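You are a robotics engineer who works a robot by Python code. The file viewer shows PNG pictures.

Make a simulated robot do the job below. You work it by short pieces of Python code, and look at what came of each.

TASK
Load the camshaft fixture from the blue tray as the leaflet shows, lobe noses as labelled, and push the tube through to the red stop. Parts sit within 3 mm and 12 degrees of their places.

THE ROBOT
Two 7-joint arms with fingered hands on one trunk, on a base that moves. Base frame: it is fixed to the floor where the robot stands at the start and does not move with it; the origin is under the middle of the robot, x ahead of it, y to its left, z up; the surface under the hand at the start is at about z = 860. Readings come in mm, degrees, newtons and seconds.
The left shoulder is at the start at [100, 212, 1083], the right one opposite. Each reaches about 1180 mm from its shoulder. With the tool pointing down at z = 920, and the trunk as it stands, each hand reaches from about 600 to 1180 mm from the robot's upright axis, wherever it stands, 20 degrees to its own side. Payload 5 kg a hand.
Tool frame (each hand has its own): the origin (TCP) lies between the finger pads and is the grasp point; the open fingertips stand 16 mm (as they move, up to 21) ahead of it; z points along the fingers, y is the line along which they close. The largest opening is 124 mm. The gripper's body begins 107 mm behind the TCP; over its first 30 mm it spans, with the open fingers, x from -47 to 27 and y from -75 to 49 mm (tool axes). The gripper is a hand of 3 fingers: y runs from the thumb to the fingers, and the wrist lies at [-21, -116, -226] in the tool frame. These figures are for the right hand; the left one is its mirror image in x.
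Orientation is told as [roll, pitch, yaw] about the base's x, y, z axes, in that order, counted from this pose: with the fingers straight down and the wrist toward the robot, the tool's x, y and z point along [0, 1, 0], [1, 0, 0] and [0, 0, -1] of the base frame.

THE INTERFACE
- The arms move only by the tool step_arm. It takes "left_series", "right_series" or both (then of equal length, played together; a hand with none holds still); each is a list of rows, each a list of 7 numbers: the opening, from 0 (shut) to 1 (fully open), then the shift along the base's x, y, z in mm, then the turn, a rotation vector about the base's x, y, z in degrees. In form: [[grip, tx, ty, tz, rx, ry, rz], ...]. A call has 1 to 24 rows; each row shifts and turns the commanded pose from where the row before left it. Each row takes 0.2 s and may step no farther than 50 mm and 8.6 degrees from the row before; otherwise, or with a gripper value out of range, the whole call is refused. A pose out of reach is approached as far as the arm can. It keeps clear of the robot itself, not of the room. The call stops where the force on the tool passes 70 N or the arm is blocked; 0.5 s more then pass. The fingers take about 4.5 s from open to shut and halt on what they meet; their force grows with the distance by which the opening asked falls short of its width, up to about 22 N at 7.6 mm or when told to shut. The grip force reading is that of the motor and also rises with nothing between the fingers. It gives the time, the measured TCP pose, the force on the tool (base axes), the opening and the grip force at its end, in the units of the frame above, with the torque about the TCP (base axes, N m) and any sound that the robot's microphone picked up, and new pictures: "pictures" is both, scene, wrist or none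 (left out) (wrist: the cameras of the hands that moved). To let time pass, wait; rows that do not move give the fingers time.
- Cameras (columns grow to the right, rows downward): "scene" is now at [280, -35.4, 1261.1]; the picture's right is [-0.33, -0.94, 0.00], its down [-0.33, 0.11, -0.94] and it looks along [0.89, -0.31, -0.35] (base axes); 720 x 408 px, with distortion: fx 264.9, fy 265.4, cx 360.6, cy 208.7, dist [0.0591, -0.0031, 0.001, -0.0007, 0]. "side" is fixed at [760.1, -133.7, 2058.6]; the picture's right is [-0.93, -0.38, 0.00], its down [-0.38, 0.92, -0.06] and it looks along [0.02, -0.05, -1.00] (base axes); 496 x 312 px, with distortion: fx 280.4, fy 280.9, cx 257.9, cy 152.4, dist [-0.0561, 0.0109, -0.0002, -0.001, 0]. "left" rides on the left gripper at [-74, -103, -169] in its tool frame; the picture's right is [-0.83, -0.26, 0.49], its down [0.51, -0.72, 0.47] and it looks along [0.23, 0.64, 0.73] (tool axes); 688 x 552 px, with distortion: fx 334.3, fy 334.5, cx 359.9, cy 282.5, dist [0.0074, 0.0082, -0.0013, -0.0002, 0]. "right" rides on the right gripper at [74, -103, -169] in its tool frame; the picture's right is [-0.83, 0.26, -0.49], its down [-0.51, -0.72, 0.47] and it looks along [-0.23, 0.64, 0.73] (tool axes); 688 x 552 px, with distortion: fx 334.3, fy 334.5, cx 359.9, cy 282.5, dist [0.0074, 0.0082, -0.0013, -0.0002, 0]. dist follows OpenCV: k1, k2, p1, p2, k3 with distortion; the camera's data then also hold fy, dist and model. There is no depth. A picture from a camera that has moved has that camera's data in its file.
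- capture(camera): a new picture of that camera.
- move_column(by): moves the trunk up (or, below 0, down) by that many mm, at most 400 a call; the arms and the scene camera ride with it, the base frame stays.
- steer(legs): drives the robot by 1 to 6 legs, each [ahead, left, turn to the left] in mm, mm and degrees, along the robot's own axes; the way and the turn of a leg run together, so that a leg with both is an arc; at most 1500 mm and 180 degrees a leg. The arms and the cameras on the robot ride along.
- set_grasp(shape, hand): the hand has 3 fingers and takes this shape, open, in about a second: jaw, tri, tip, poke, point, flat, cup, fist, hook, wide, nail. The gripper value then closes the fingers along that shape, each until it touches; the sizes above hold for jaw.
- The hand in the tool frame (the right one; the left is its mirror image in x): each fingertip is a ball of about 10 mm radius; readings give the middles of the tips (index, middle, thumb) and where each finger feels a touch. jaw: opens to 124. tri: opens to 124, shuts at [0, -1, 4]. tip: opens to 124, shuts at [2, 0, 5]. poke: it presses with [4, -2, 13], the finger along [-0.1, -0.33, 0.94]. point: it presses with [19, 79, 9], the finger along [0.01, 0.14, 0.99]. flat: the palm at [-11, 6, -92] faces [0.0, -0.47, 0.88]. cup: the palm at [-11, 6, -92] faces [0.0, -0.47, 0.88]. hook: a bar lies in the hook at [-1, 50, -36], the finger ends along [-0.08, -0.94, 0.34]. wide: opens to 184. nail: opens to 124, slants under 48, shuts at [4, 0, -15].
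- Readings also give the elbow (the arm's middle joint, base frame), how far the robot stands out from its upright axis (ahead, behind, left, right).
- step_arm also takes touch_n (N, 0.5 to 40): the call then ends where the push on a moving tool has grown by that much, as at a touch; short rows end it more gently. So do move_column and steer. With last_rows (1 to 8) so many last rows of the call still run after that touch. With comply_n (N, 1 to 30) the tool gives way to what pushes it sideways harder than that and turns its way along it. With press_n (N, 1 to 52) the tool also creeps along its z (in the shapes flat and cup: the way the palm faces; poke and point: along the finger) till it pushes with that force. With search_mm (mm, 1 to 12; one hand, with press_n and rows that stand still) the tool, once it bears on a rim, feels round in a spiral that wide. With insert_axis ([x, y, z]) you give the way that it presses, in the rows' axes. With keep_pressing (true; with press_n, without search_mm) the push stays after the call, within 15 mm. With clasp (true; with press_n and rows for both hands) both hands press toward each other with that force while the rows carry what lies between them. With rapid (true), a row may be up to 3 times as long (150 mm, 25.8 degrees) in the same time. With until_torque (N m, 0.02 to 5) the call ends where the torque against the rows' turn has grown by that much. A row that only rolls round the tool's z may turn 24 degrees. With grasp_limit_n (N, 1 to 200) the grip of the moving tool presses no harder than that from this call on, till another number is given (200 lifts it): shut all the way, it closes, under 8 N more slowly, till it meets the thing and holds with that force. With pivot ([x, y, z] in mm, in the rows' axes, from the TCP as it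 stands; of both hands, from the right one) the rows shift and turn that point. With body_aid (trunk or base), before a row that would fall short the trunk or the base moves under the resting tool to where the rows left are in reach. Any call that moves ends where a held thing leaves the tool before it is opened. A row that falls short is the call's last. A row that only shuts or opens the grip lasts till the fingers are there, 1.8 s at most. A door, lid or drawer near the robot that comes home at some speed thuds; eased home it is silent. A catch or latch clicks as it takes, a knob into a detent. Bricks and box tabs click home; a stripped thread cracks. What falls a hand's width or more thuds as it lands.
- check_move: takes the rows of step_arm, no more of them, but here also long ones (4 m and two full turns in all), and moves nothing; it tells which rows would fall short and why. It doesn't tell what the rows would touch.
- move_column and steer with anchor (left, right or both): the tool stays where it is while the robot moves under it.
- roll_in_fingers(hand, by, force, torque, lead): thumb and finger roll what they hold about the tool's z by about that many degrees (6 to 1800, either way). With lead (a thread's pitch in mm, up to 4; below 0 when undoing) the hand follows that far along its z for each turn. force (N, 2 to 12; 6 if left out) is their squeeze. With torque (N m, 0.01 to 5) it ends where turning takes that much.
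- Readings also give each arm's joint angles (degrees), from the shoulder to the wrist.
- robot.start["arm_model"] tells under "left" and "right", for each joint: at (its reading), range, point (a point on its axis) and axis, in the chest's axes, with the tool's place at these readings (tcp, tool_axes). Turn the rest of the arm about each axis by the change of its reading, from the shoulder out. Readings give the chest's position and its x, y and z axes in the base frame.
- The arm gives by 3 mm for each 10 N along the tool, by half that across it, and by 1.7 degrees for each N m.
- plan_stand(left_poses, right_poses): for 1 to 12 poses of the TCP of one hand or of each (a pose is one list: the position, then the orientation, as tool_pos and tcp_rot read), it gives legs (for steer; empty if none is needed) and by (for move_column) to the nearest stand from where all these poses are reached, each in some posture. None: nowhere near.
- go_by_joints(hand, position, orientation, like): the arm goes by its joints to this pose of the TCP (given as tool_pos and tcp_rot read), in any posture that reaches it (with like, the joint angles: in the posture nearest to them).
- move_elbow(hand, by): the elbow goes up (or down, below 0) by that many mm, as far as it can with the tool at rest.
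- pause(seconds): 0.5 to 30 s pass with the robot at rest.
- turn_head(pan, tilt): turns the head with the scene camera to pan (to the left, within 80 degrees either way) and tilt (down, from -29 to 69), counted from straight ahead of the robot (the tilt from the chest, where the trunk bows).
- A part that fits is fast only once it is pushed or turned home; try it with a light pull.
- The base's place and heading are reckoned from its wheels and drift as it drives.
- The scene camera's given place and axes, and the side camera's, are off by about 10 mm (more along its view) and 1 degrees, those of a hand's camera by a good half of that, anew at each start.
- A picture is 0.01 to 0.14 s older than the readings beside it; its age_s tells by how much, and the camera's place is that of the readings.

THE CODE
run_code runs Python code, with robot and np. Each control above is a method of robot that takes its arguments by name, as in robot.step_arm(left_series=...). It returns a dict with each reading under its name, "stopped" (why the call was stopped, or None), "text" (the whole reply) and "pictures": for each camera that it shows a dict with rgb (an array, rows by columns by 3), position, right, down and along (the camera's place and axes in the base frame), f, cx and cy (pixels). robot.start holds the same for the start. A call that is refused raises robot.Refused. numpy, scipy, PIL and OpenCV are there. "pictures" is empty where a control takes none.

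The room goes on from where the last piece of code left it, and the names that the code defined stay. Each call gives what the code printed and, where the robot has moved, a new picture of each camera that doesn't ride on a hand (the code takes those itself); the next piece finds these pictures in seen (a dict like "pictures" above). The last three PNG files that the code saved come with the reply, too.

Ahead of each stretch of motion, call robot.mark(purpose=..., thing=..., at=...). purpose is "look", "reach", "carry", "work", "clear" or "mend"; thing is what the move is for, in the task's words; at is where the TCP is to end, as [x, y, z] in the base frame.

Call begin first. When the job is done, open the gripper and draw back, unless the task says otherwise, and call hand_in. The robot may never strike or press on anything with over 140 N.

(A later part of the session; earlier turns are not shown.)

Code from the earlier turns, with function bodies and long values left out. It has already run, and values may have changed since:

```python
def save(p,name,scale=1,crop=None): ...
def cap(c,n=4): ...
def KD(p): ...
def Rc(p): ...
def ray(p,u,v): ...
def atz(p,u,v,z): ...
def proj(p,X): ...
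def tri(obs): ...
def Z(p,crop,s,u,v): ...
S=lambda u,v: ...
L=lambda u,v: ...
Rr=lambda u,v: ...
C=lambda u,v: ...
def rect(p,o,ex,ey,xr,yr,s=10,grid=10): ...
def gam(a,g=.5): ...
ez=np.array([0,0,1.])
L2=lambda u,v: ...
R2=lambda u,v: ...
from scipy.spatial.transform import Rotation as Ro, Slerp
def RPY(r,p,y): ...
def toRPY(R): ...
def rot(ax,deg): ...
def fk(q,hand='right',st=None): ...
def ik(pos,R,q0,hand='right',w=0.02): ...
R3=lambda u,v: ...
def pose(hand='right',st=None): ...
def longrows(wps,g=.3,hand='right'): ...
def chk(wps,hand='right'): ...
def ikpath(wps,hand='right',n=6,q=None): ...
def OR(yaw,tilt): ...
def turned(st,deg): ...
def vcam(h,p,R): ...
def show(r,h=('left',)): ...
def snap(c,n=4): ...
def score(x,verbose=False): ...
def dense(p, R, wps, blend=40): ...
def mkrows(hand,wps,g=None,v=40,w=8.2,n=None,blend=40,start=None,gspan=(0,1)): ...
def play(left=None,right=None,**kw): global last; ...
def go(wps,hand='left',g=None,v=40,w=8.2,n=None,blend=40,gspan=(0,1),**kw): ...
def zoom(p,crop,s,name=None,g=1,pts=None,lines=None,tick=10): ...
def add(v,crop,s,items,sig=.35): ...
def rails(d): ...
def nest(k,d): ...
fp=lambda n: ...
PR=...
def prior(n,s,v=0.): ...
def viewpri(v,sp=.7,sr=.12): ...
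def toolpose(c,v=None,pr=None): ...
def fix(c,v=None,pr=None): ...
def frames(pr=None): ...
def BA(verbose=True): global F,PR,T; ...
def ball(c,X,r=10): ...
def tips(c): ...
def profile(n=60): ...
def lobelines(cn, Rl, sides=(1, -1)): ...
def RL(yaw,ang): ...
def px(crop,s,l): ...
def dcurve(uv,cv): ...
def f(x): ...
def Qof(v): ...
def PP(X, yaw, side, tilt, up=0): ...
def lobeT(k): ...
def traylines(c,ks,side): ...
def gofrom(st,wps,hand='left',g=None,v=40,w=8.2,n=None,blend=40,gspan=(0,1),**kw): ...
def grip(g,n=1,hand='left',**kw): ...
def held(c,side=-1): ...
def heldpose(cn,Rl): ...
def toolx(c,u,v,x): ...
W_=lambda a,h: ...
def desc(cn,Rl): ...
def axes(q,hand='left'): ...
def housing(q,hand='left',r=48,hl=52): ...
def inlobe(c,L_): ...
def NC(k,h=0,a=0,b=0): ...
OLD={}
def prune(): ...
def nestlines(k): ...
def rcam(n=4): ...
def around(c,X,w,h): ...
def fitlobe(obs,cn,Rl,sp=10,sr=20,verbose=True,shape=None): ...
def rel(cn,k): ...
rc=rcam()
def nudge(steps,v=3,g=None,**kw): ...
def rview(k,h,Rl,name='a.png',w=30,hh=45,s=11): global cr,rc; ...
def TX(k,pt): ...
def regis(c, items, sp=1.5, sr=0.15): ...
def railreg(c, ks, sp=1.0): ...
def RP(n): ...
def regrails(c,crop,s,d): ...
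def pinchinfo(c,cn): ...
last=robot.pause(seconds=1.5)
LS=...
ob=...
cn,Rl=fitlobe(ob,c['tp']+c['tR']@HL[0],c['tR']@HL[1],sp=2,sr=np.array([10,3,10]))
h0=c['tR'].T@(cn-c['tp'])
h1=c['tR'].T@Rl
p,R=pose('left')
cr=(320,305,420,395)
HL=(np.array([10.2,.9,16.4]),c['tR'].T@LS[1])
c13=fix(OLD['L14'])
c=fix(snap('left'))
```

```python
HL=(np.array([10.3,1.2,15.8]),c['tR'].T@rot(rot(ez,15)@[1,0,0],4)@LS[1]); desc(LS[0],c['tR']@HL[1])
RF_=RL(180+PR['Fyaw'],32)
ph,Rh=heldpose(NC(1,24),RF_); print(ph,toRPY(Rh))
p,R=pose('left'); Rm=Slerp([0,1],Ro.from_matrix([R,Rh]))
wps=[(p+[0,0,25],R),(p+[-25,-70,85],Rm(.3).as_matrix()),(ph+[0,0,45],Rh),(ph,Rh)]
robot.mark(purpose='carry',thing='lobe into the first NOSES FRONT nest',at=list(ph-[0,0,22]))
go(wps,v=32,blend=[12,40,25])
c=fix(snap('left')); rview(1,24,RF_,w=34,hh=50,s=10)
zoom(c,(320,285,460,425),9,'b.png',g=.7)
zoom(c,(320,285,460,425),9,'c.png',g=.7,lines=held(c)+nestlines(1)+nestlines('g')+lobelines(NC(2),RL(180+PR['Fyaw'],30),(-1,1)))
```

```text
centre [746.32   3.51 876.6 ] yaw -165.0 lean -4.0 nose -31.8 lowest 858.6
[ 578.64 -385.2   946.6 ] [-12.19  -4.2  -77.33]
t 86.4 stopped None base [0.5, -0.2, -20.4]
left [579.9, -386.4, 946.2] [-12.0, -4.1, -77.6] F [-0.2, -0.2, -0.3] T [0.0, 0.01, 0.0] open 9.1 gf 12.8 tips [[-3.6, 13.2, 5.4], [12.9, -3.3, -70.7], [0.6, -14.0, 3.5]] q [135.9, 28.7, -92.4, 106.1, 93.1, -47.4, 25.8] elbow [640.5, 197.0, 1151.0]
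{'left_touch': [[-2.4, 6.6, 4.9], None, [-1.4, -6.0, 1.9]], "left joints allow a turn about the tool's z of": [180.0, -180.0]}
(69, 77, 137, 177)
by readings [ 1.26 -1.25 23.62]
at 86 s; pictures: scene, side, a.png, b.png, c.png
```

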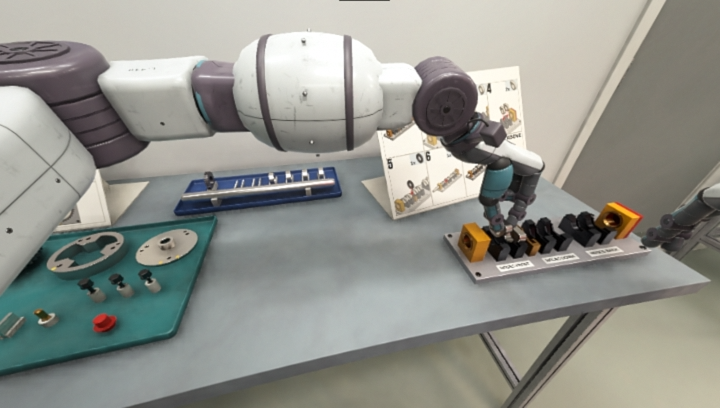

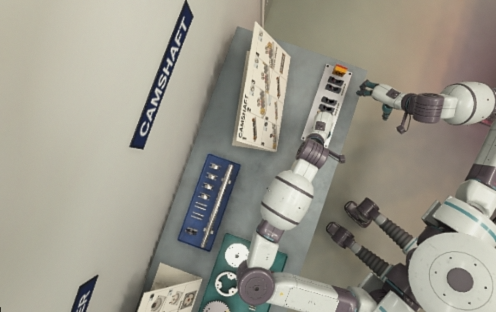

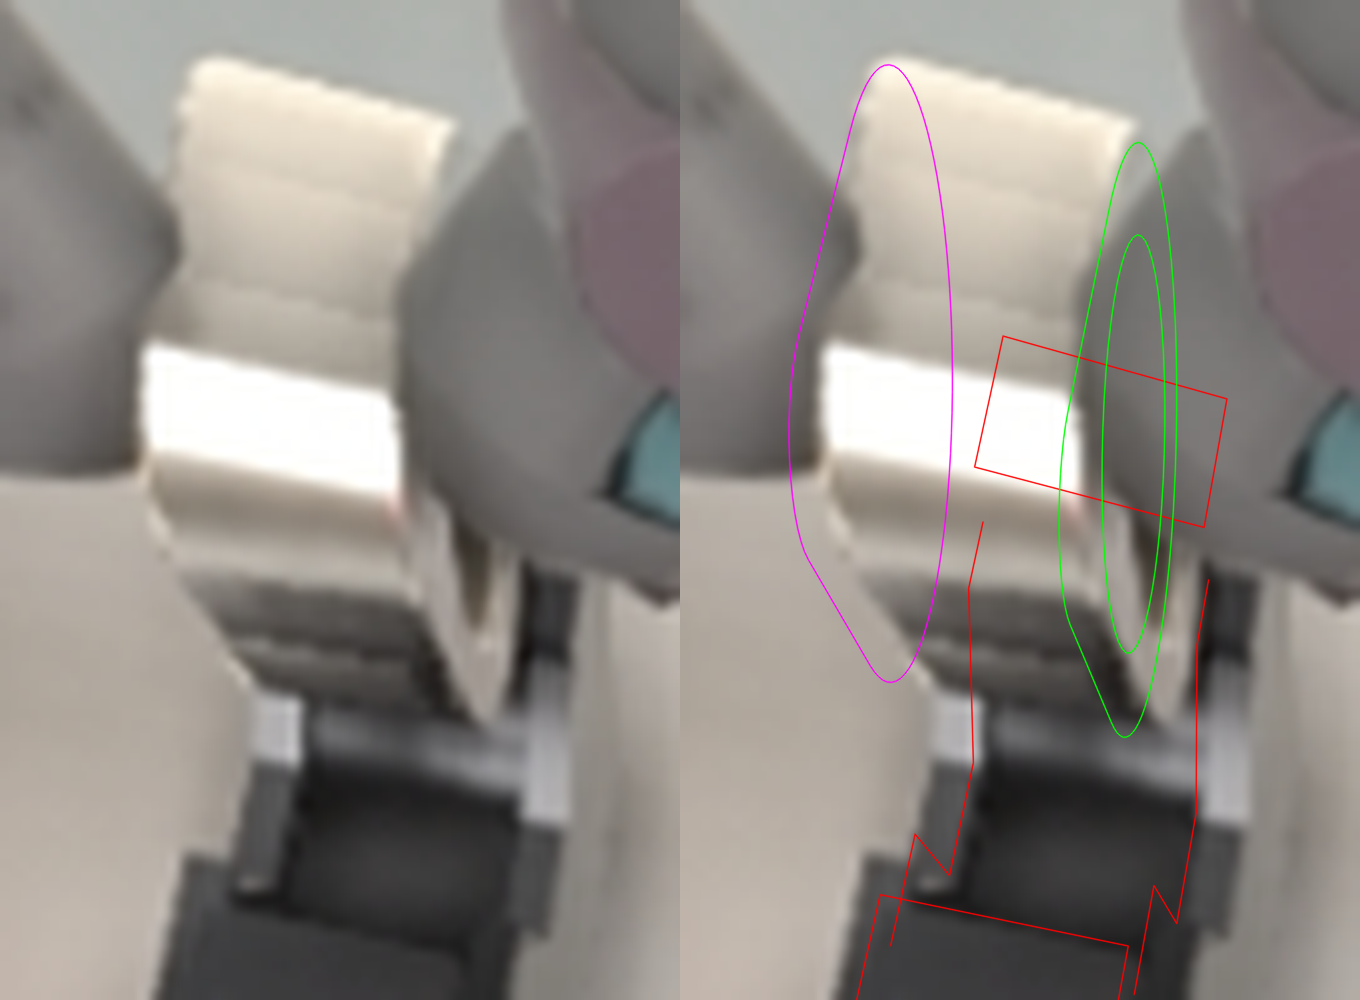

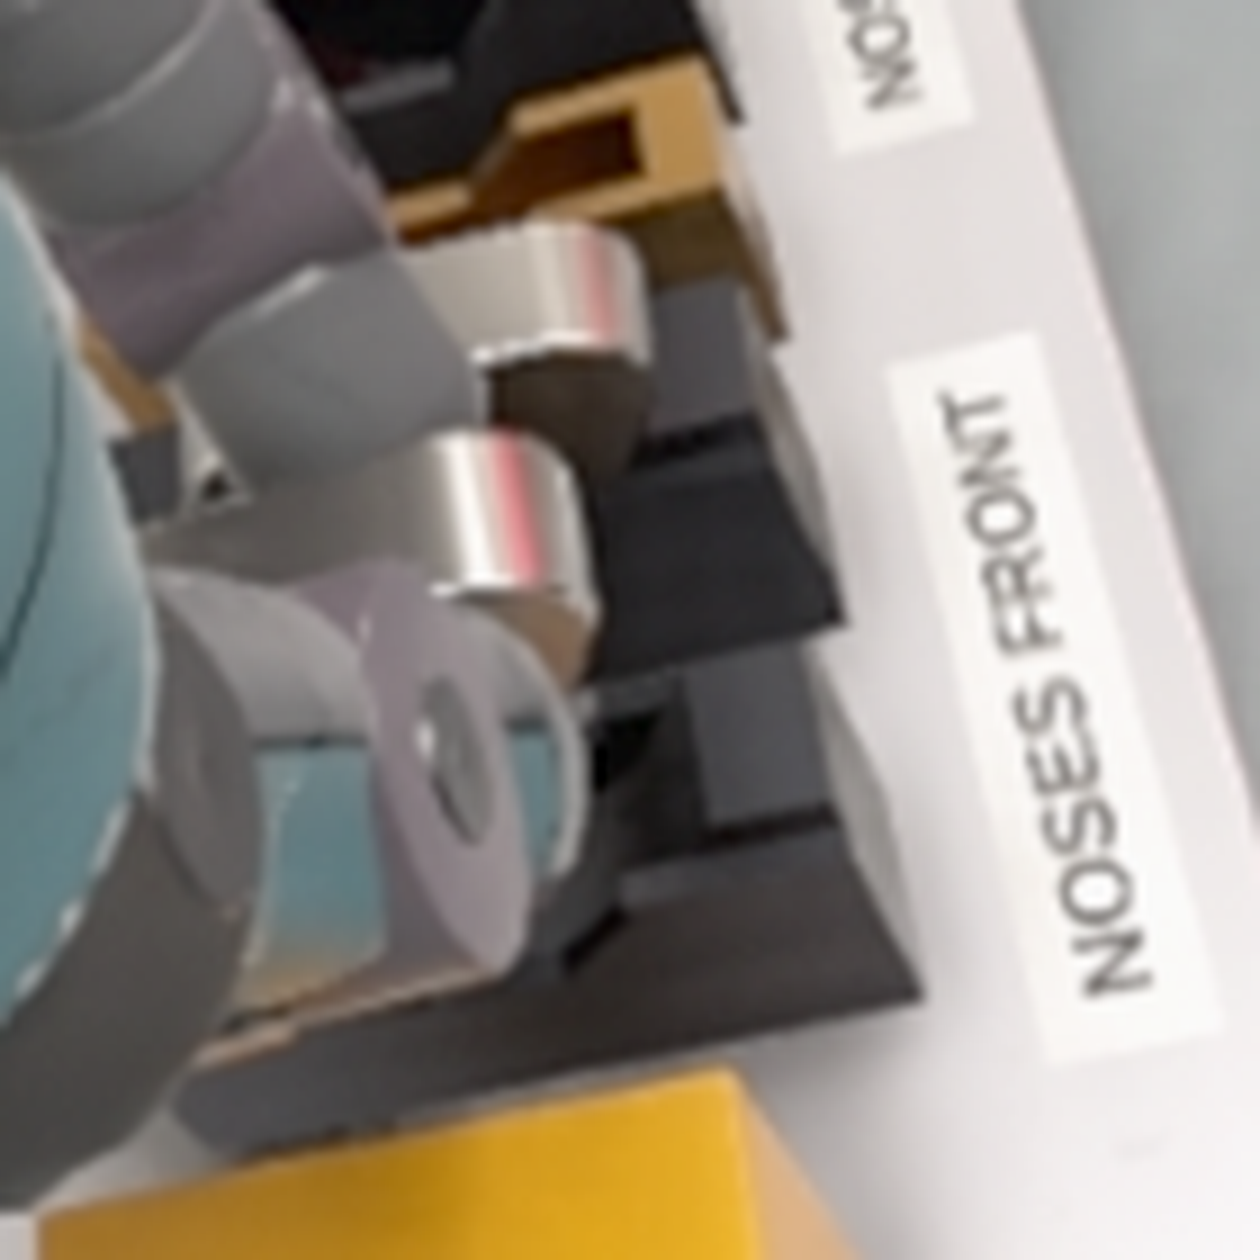

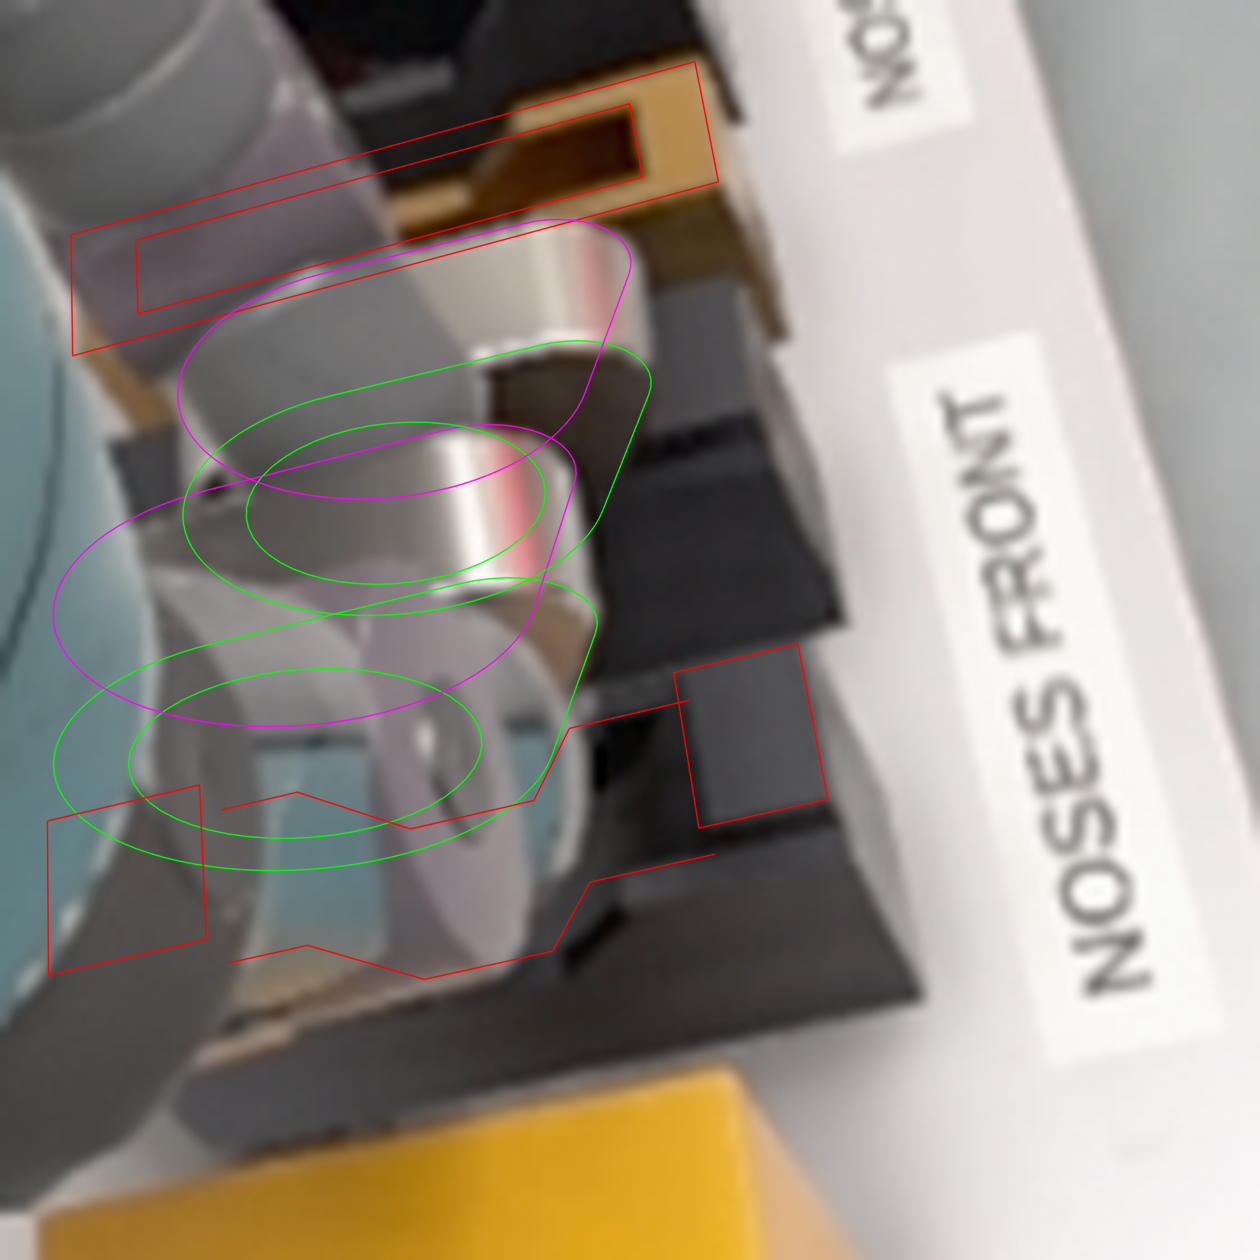

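```python
def regfix(c,crop,s,items):
    env=dict(PR); env['F']=F
    return regis(c,[(eval(e,env),px(crop,s,[uv])[0]) for e,uv in items])
cl=(320,285)
c=regfix(c,cl,9,nest('g',{'-A,-Wg,Hn':(702,54),'-A,Wg,Hn':(725,185),'-A,Wg,0':(790,340),'-ag,-wg,Hn':(637,103),'-ag,wg,Hn':(646,178)})+nest(2,{'-A,W,0':(849,625)})+nest(1,{'-A,W,0':(926,1000),'-A,w,H':(832,802),'-af,w,H':(704,830)})+[('F(-G,g2,Hg)',(738,1066))])
ob=[(rc,'h',0,px(cr,10,[(190,80),(176,160),(143,350),(140,430),(152,520),(200,612),(243,682),(330,85),(380,708),(500,690),(517,610)])),(rc,'o',1,px(cr,10,[(448,150),(432,200),(400,420),(405,540),(440,645),(472,712)])),(rc,'b',1,px(cr,10,[(447,520),(478,625),(495,560)])),
(c,'h',0,px(cl,9,[(145,540),(220,510),(400,445),(480,430),(540,442),(572,475),(587,540),(601,615),(585,680)])),(c,'o',-1,px(cl,9,[(450,593),(510,593),(570,605)]))]
cn,Rl=fitlobe(ob,c['tp']+c['tR']@HL[0],c['tR']@HL[1],sp=1.5,sr=np.array([4,1.5,4])); desc(cn,Rl); print(rel(cn,1))
HL=(c['tR'].T@(cn-c['tp']),c['tR'].T@Rl); print(HL)
save(np.hstack([zoom(rc,cr,8,g=.8,lines=held(c,1)),zoom(c,(320,300,420,400),8,g=.8,lines=held(c))]),'b.png')
RF_=RL(180+PR['Fyaw'],33)
gofrom((c['tp'],c['tR']),[heldpose(NC(1,12.5),RF_)],v=5,w=2,touch_n=3)
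rview(1,12.5,RF_,w=34,hh=50,s=10)
```

```text
regis [ 0.53  0.14  0.37 -0.03  0.1  -0.01] 0.2855281151051258
d [ 0.28  0.36 -0.62  3.63  0.36  0.57] sd [0.15 0.09 0.17 0.3  0.68 0.27] res px 0.39928777958028355
centre [ 588.5  -386.63  927.42] yaw -175.4 lean 2.6 nose 31.6 lowest 909.6
[ 2.73 -0.6  22.3 ]
(array([10.77,  0.86, 16.31]), array([[-0.93, -0.13,  0.34],
       [-0.1 ,  0.99,  0.09],
       [-0.34,  0.05, -0.94]]))
t 87.7 stopped None base [0.5, -0.1, -20.4]
left [576.7, -386.0, 936.9] [-13.0, -1.6, -79.6] F [-1.3, 0.0, -0.9] T [-0.01, 0.02, 0.03] open 9.1 gf 12.5 tips [[-3.6, 13.2, 5.4], [12.9, -3.3, -70.7], [0.6, -14.0, 3.5]] q [134.8, 27.7, -91.9, 104.1, 96.9, -49.6, 21.6] elbow [644.2, 188.5, 1141.6]
{'left_touch': [[-1.9, 6.4, 5.3], None, [-1.1, -5.7, 3.8]], "left joints allow a turn about the tool's z of": [170.0, -190.0]}
(70, 86, 138, 186)
by readings [-2.09  0.12 13.5 ]
at 88 s; pictures: scene, side, b.png, a.png
```

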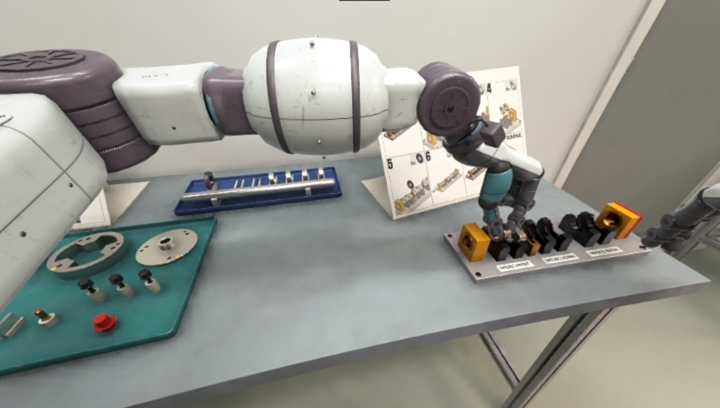

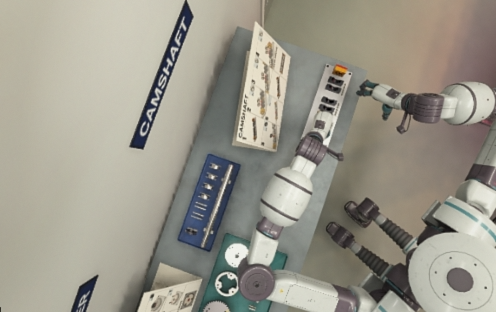

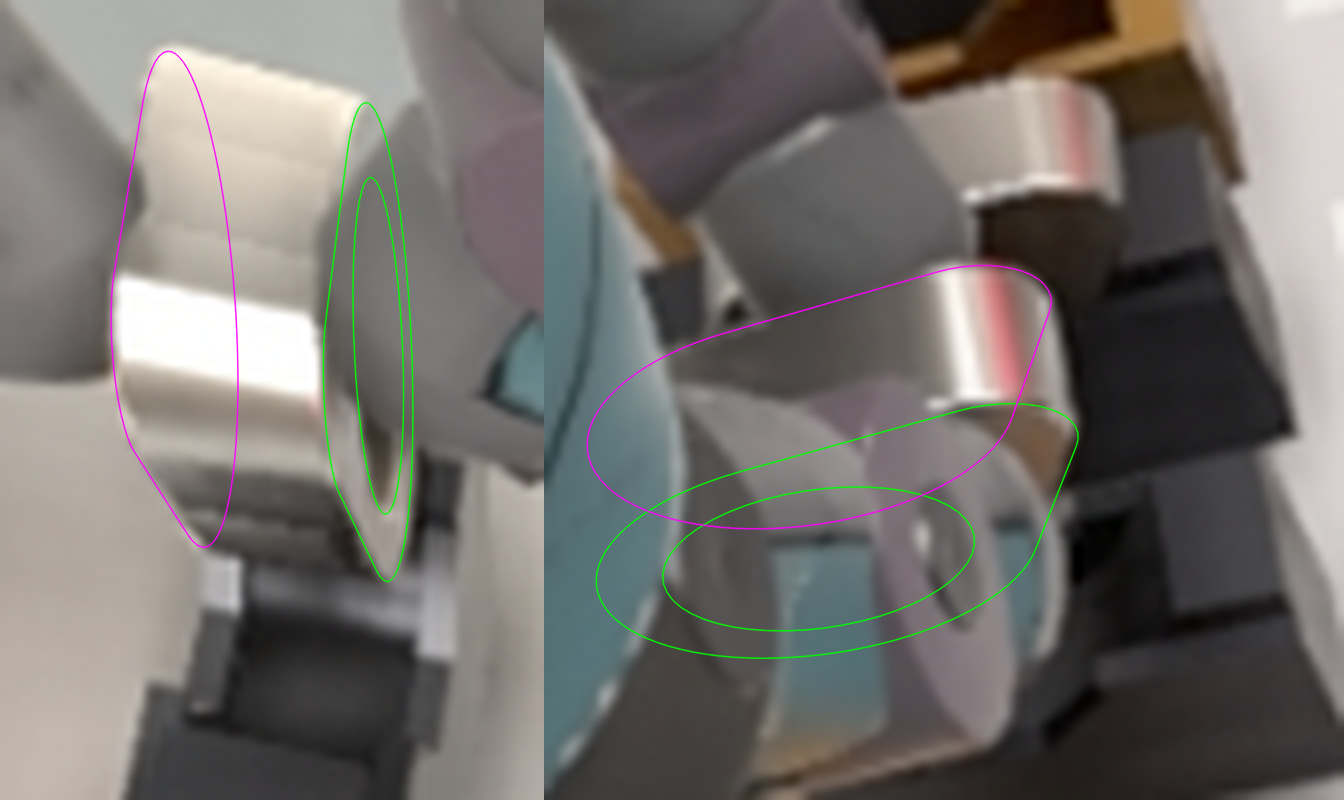

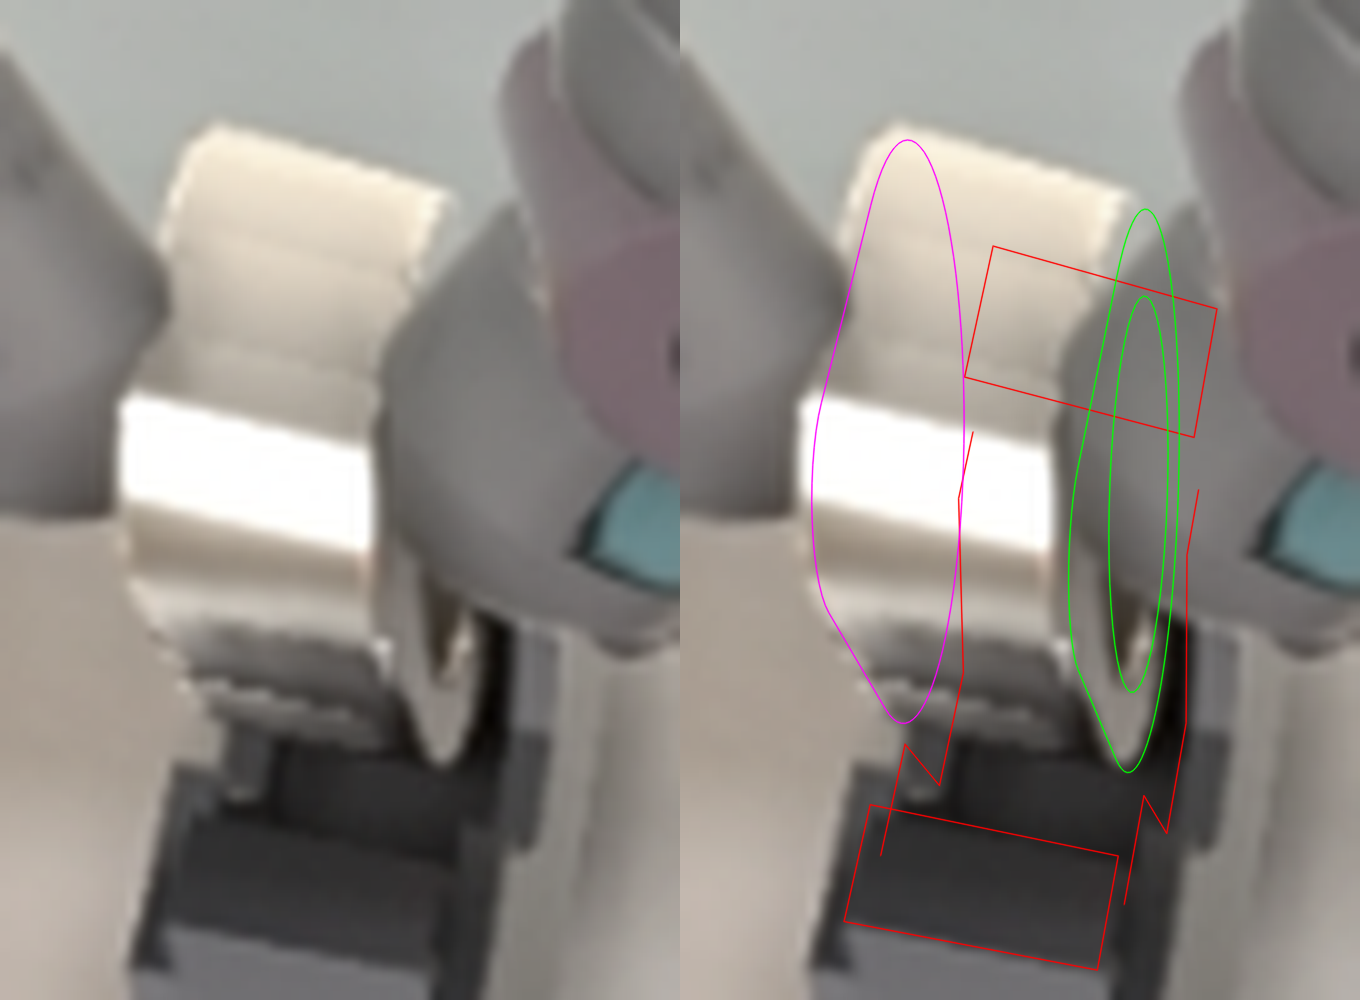

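```python
nudge([(.7,-.45,-2),(.7,-.45,-10.5)],v=2,touch_n=3)
rview(1,3,RF_,w=34,hh=50,s=10)
zoom(rc,(0,40,220,220),6,'b.png',g=.8)
```

```text
t 89.5 stopped None base [0.5, -0.1, -20.4]
left [577.9, -385.0, 925.9] [-13.0, -1.5, -79.6] F [-0.6, -0.6, -1.2] T [0.02, -0.01, -0.04] open 9.1 gf 12.1 tips [[-3.6, 13.2, 5.4], [12.9, -3.3, -70.7], [0.6, -14.0, 3.5]] q [134.8, 27.6, -92.9, 104.1, 96.6, -48.6, 21.6] elbow [641.1, 189.1, 1139.7]
{'left_touch': [[-1.7, 5.9, 4.5], None, [-1.0, -5.8, 2.8]], "left joints allow a turn about the tool's z of": [170.0, -190.0]}
(71, 94, 139, 194)
by readings [-0.85  1.1   2.5 ]
at 90 s; pictures: scene, side, a.png, b.png
```

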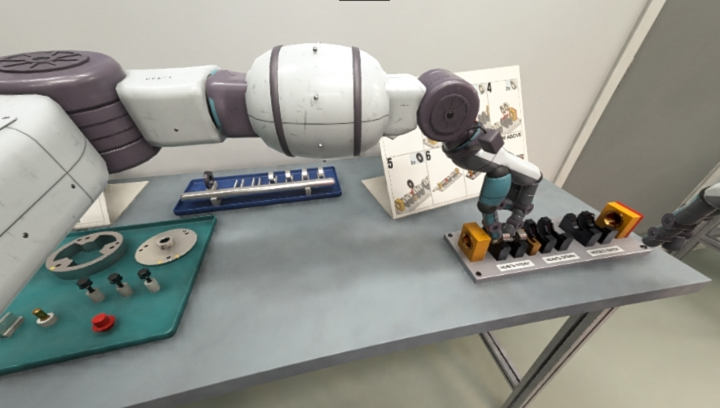

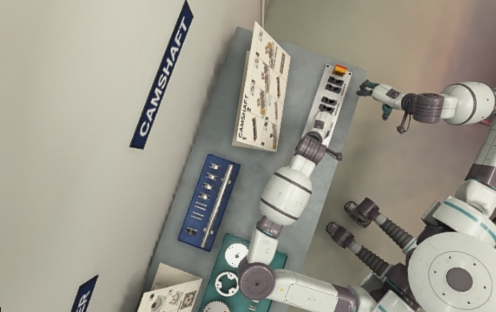

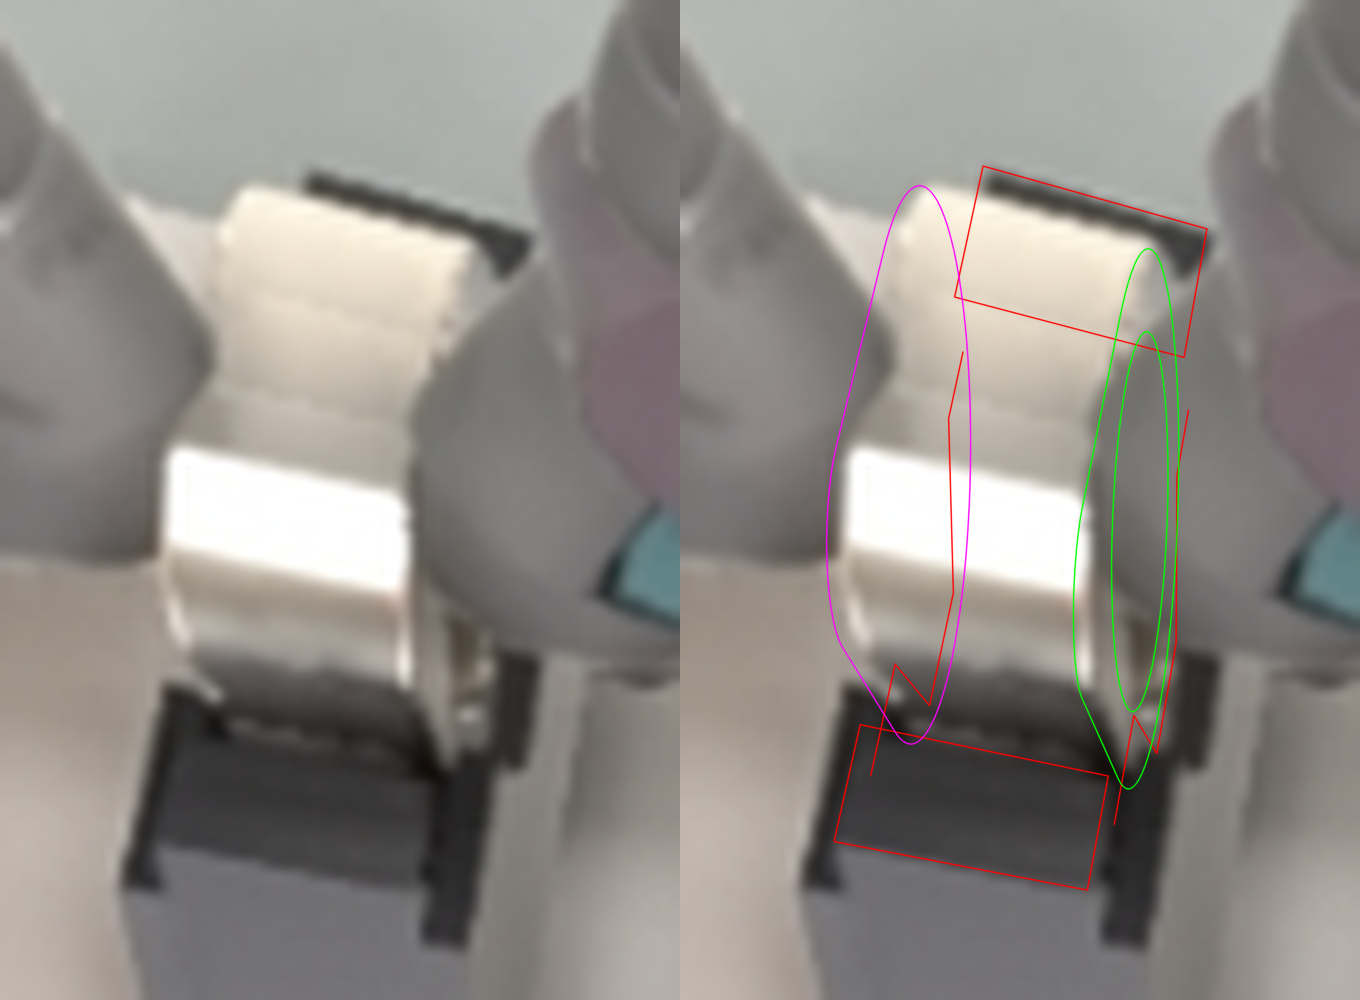

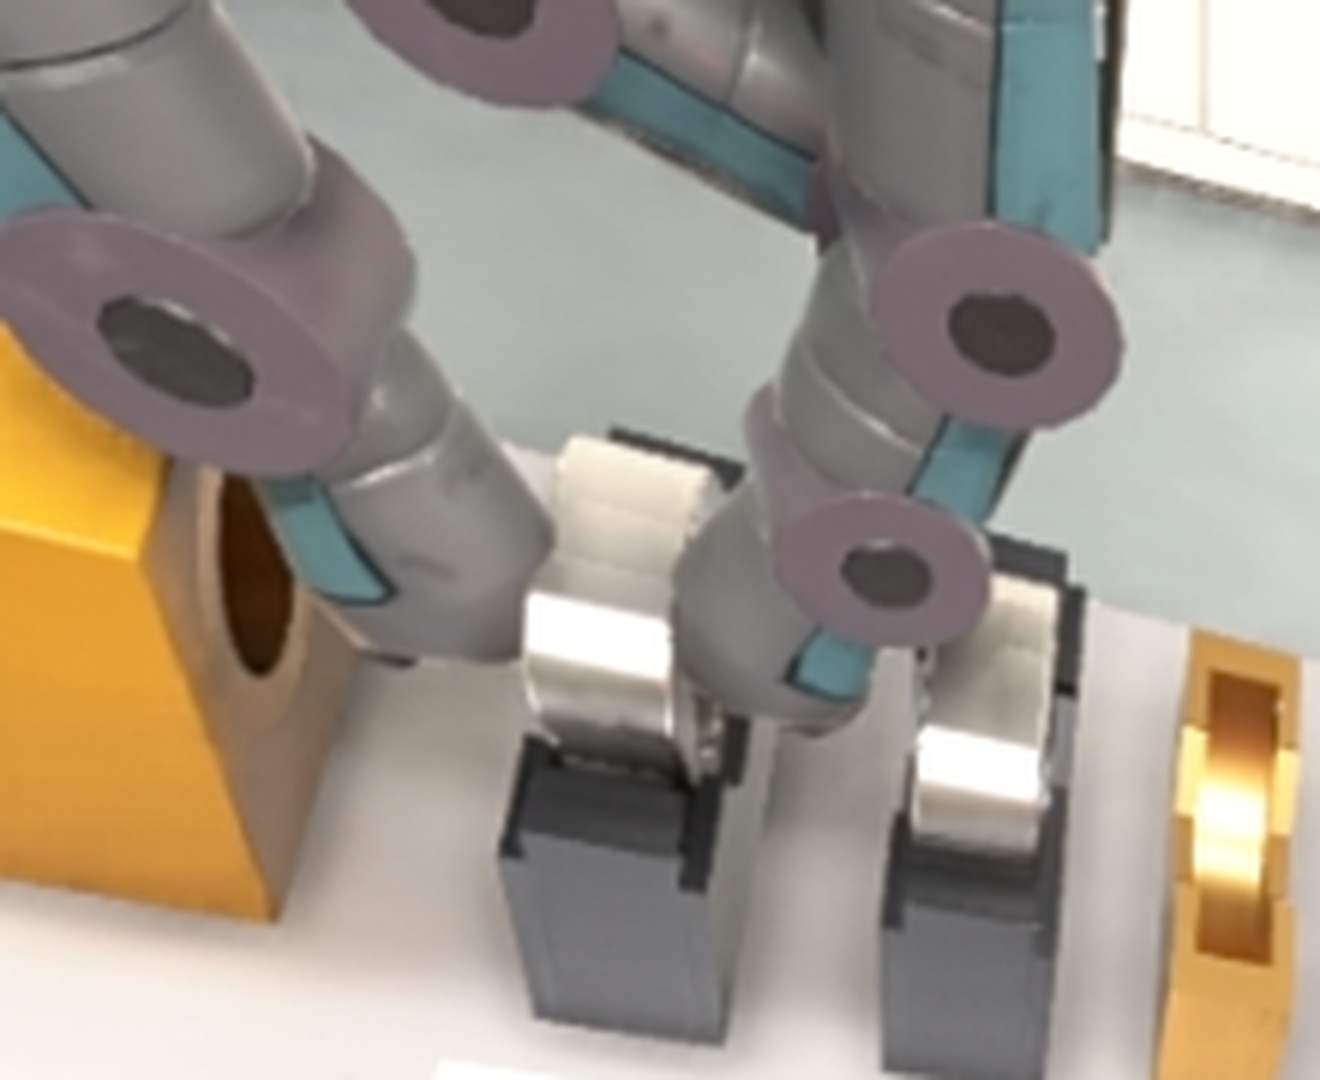

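```python
nudge([(0,.2,-1.5)],v=1.5,touch_n=3)
robot.mark(purpose='clear',thing='lobe in the first NOSES FRONT nest',at=list(pose('left')[0]+[0,0,50]))
grip(.108,1)
rview(1,0,RL(180+PR['Fyaw'],30),w=34,hh=50,s=10)
zoom(rc,(0,40,220,220),6,'b.png',g=.8,lines=lobelines(NC(2),RL(180+PR['Fyaw'],30)))
```

```text
t 90.6 stopped None base [0.5, -0.2, -20.4]
left [578.3, -385.5, 925.4] [-13.0, -1.5, -79.6] F [-1.0, -0.3, -0.6] T [-0.01, 0.02, 0.05] open 9.1 gf 12.7 tips [[-3.6, 13.2, 5.4], [12.9, -3.3, -70.7], [0.6, -14.0, 3.5]] q [134.8, 27.6, -92.9, 104.2, 96.4, -48.6, 21.7] elbow [643.6, 189.7, 1136.4]
{'left_touch': [[-1.5, 6.0, 5.0], None, [-0.4, -5.5, 3.0]], "left joints allow a turn about the tool's z of": [170.0, -190.0]}
t 91.5 stopped None base [0.6, -0.2, -20.4]
left [578.5, -385.5, 925.7] [-13.0, -1.5, -79.6] F [0.1, -0.3, -0.1] T [-0.02, -0.01, -0.02] open 14.9 gf 0.1 tips [[-2.9, 14.7, 3.5], [12.9, -3.3, -70.7], [0.0, -16.3, 3.1]] q [134.8, 27.6, -92.9, 104.2, 96.5, -48.6, 21.7] elbow [643.6, 189.7, 1136.4]
{'left_mean force': [-0.43, -0.28, -0.37], 'left_touch': [[-2.3, 5.9, 4.0], None, [-0.9, -5.4, 3.7]], 'right_mean force': [-0.02, -0.15, -0.02], "left joints allow a turn about the tool's z of": [170.0, -190.0]}
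(72, 96, 140, 196)
by readings [-0.28  0.57  2.3 ]
at 92 s; pictures: scene, side, a.png, b.png
```

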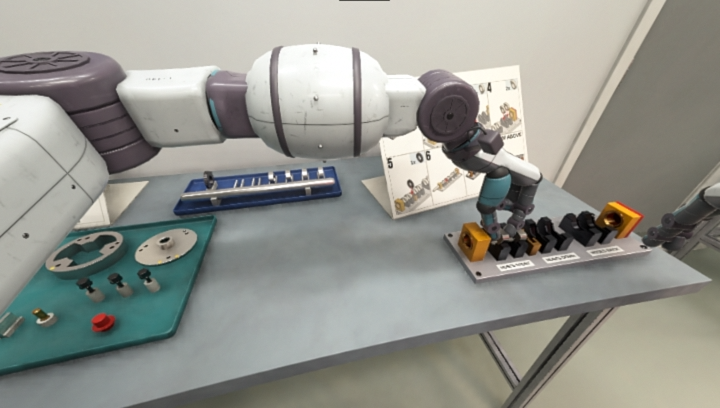

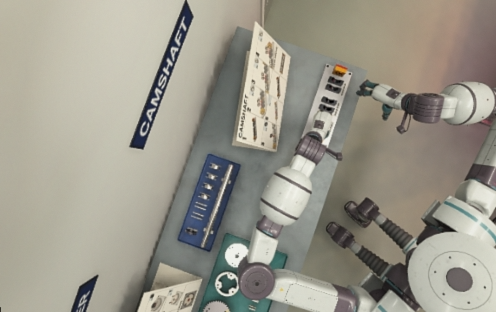

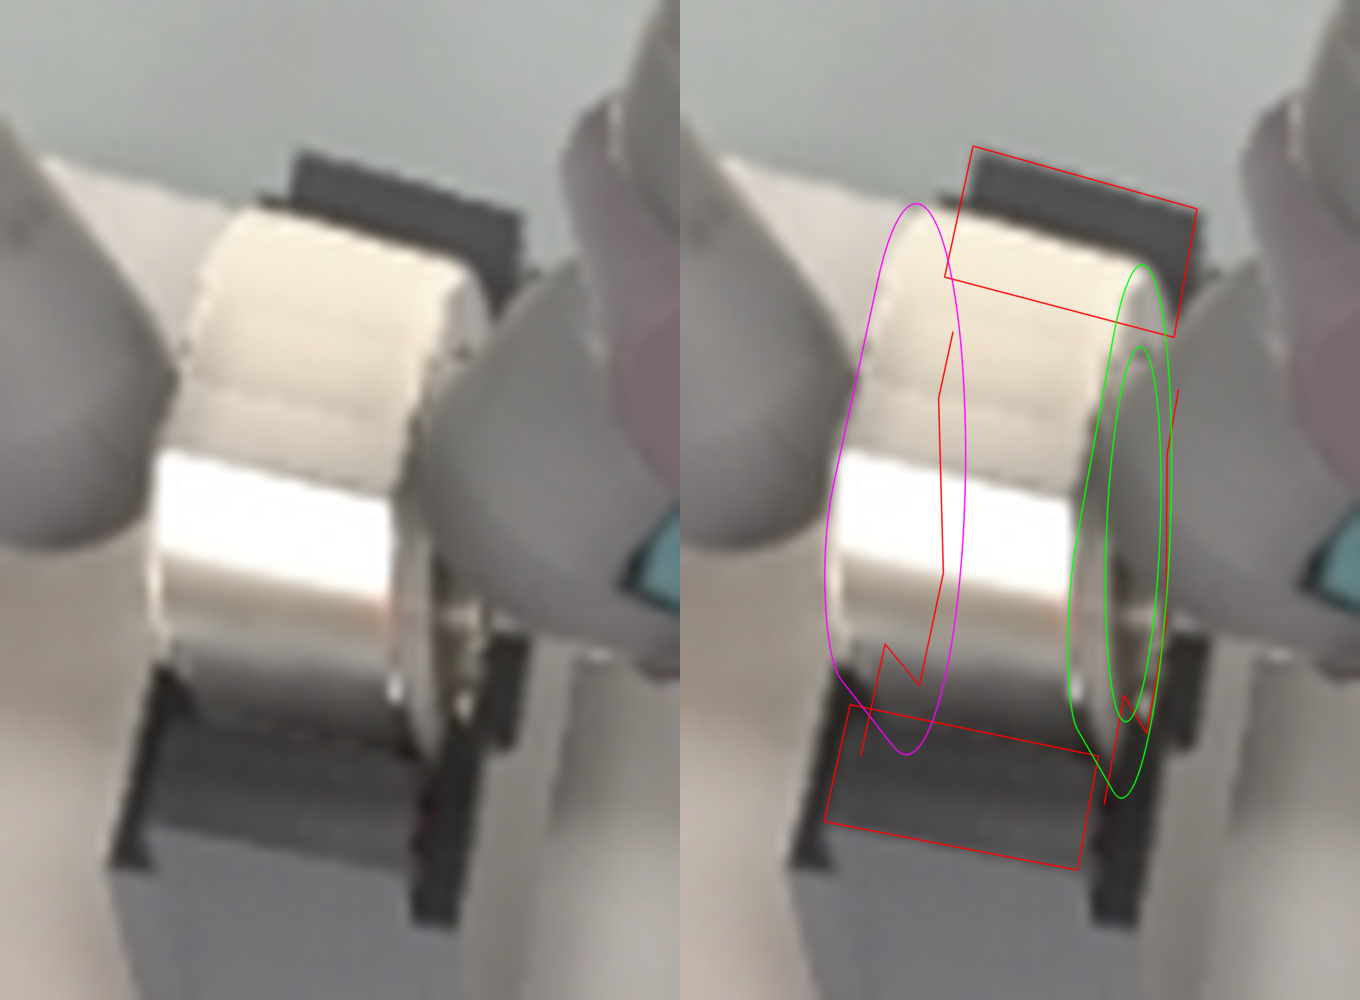

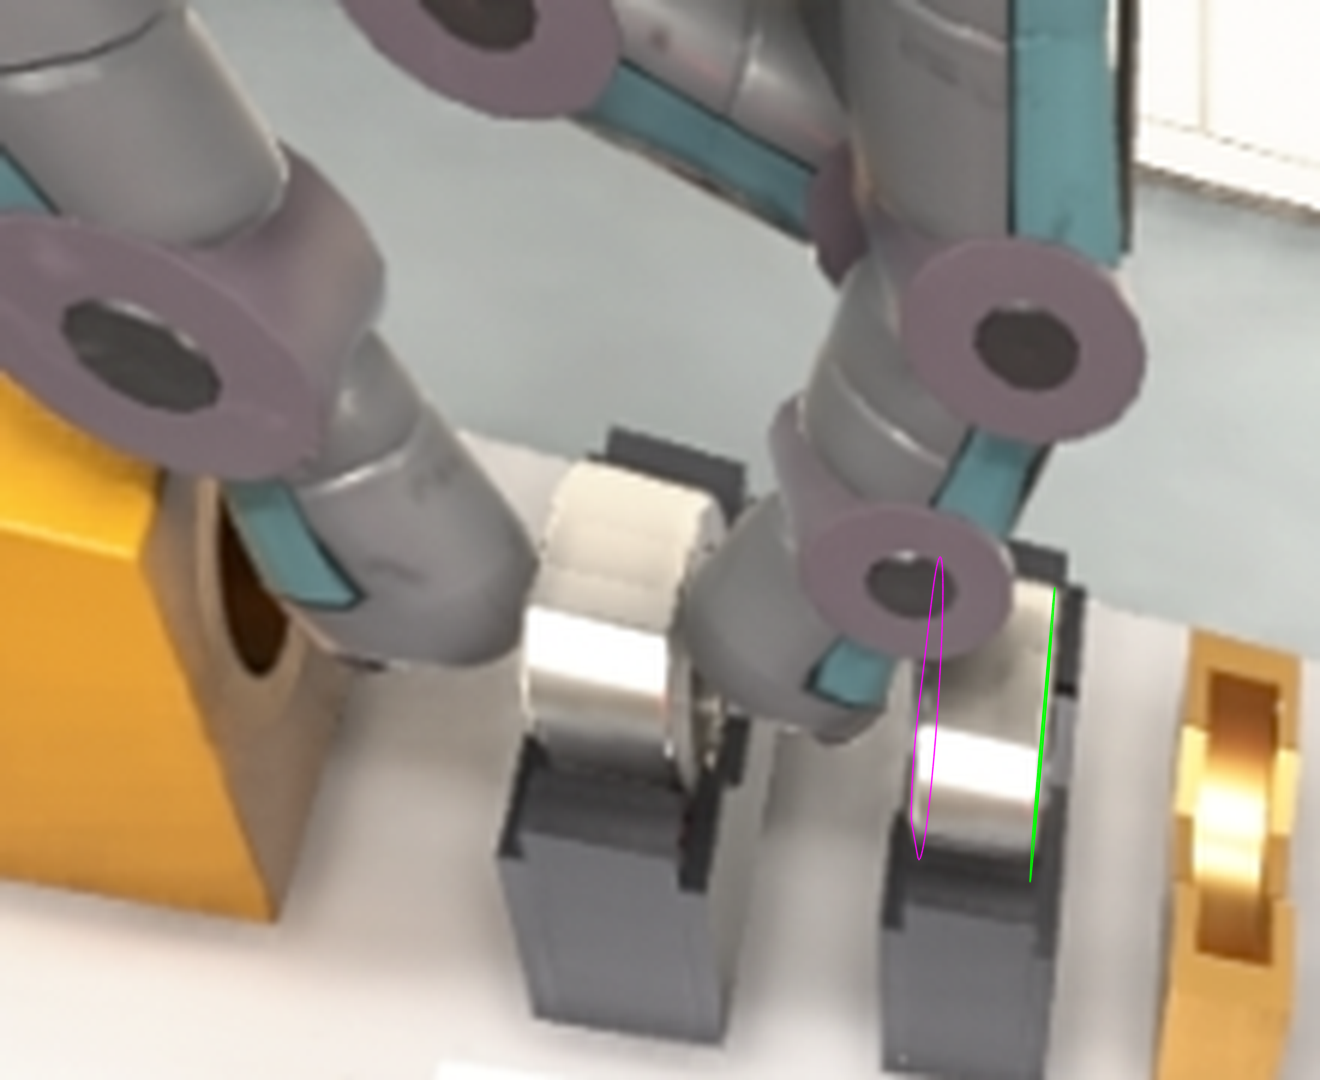

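```python
Q=Qof([-.1,1,.08]); M0=np.array([-1.6,.3,4.0])
DP=15.4*np.array([np.cos(np.radians(146)),0,np.sin(np.radians(146))])
pg,Rg=PP(TX(2,DP),PR['Tyaw'],-90,-40)
p,R=pose('left'); Rm=Slerp([0,1],Ro.from_matrix([R,Rg]))
pre=pg+[-8,0,22]
wps=[(p+[0,0,55],R),(pre+[-25,-10,55],Rg),(pre,Rg)]
r=robot.check_move(left_series=longrows(wps,g=.125,hand='left')); print(r['text'])
if 'every row' in r['text']:
    go([(p+[0,0,14],R)],v=6)
    robot.mark(purpose='reach',thing='third lobe in the blue tray',at=list(pg))
    go(wps,v=40,blend=[25,35],g=.135,gspan=(.15,.6))
    c=fix(snap('left'))
    zoom(c,(320,250,500,440),7,'a.png',lines=traylines(c,range(2,5),1),g=.8)
    zoom(c,(320,250,500,440),7,'b.png',g=.8)
    rc=rcam(); zoom(rc,(70,100,210,200),7,'c.png',g=.8,lines=lobelines(NC(2),RL(180+PR['Fyaw'],30))+lobelines(NC(1),RL(180+PR['Fyaw'],30)))
```

```text
every row is in reach
left fingertips at the last pose, as now bent (base frame): [[907.0, 40.0, 911.0], [869.0, 64.0, 976.0], [906.0, 71.0, 910.0]]
t 93.0 stopped None base [0.5, -0.1, -20.4]
left [579.2, -385.8, 939.6] [-13.0, -1.6, -79.6] F [0.2, -0.1, 0.0] T [0.01, 0.0, -0.01] open 13.7 gf 0.1 tips [[-2.5, 15.8, 4.9], [12.9, -5.7, -58.5], [0.0, -17.9, 2.8]] q [135.4, 27.6, -92.0, 103.9, 97.3, -49.6, 21.5] elbow [645.1, 190.4, 1143.2]
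{"left joints allow a turn about the tool's z of": [170.0, -190.0]}
t 97.0 stopped None base [0.5, -0.2, -20.4]
left [905.6, 57.3, 915.7] [39.7, -7.2, -86.1] F [0.0, 0.3, -1.0] T [-0.04, -0.02, 0.0] open 17.5 gf 0.0 tips [[-2.3, 18.2, 5.3], [12.8, -4.2, -56.7], [-0.1, -19.7, 3.3]] q [132.7, 73.7, -96.0, 107.9, 82.8, -32.1, -38.2] elbow [485.0, 525.4, 1091.5]
{"left joints allow a turn about the tool's z of": [180.0, -170.0]}
at 97 s; pictures: scene, side, a.png, b.png, c.png
```

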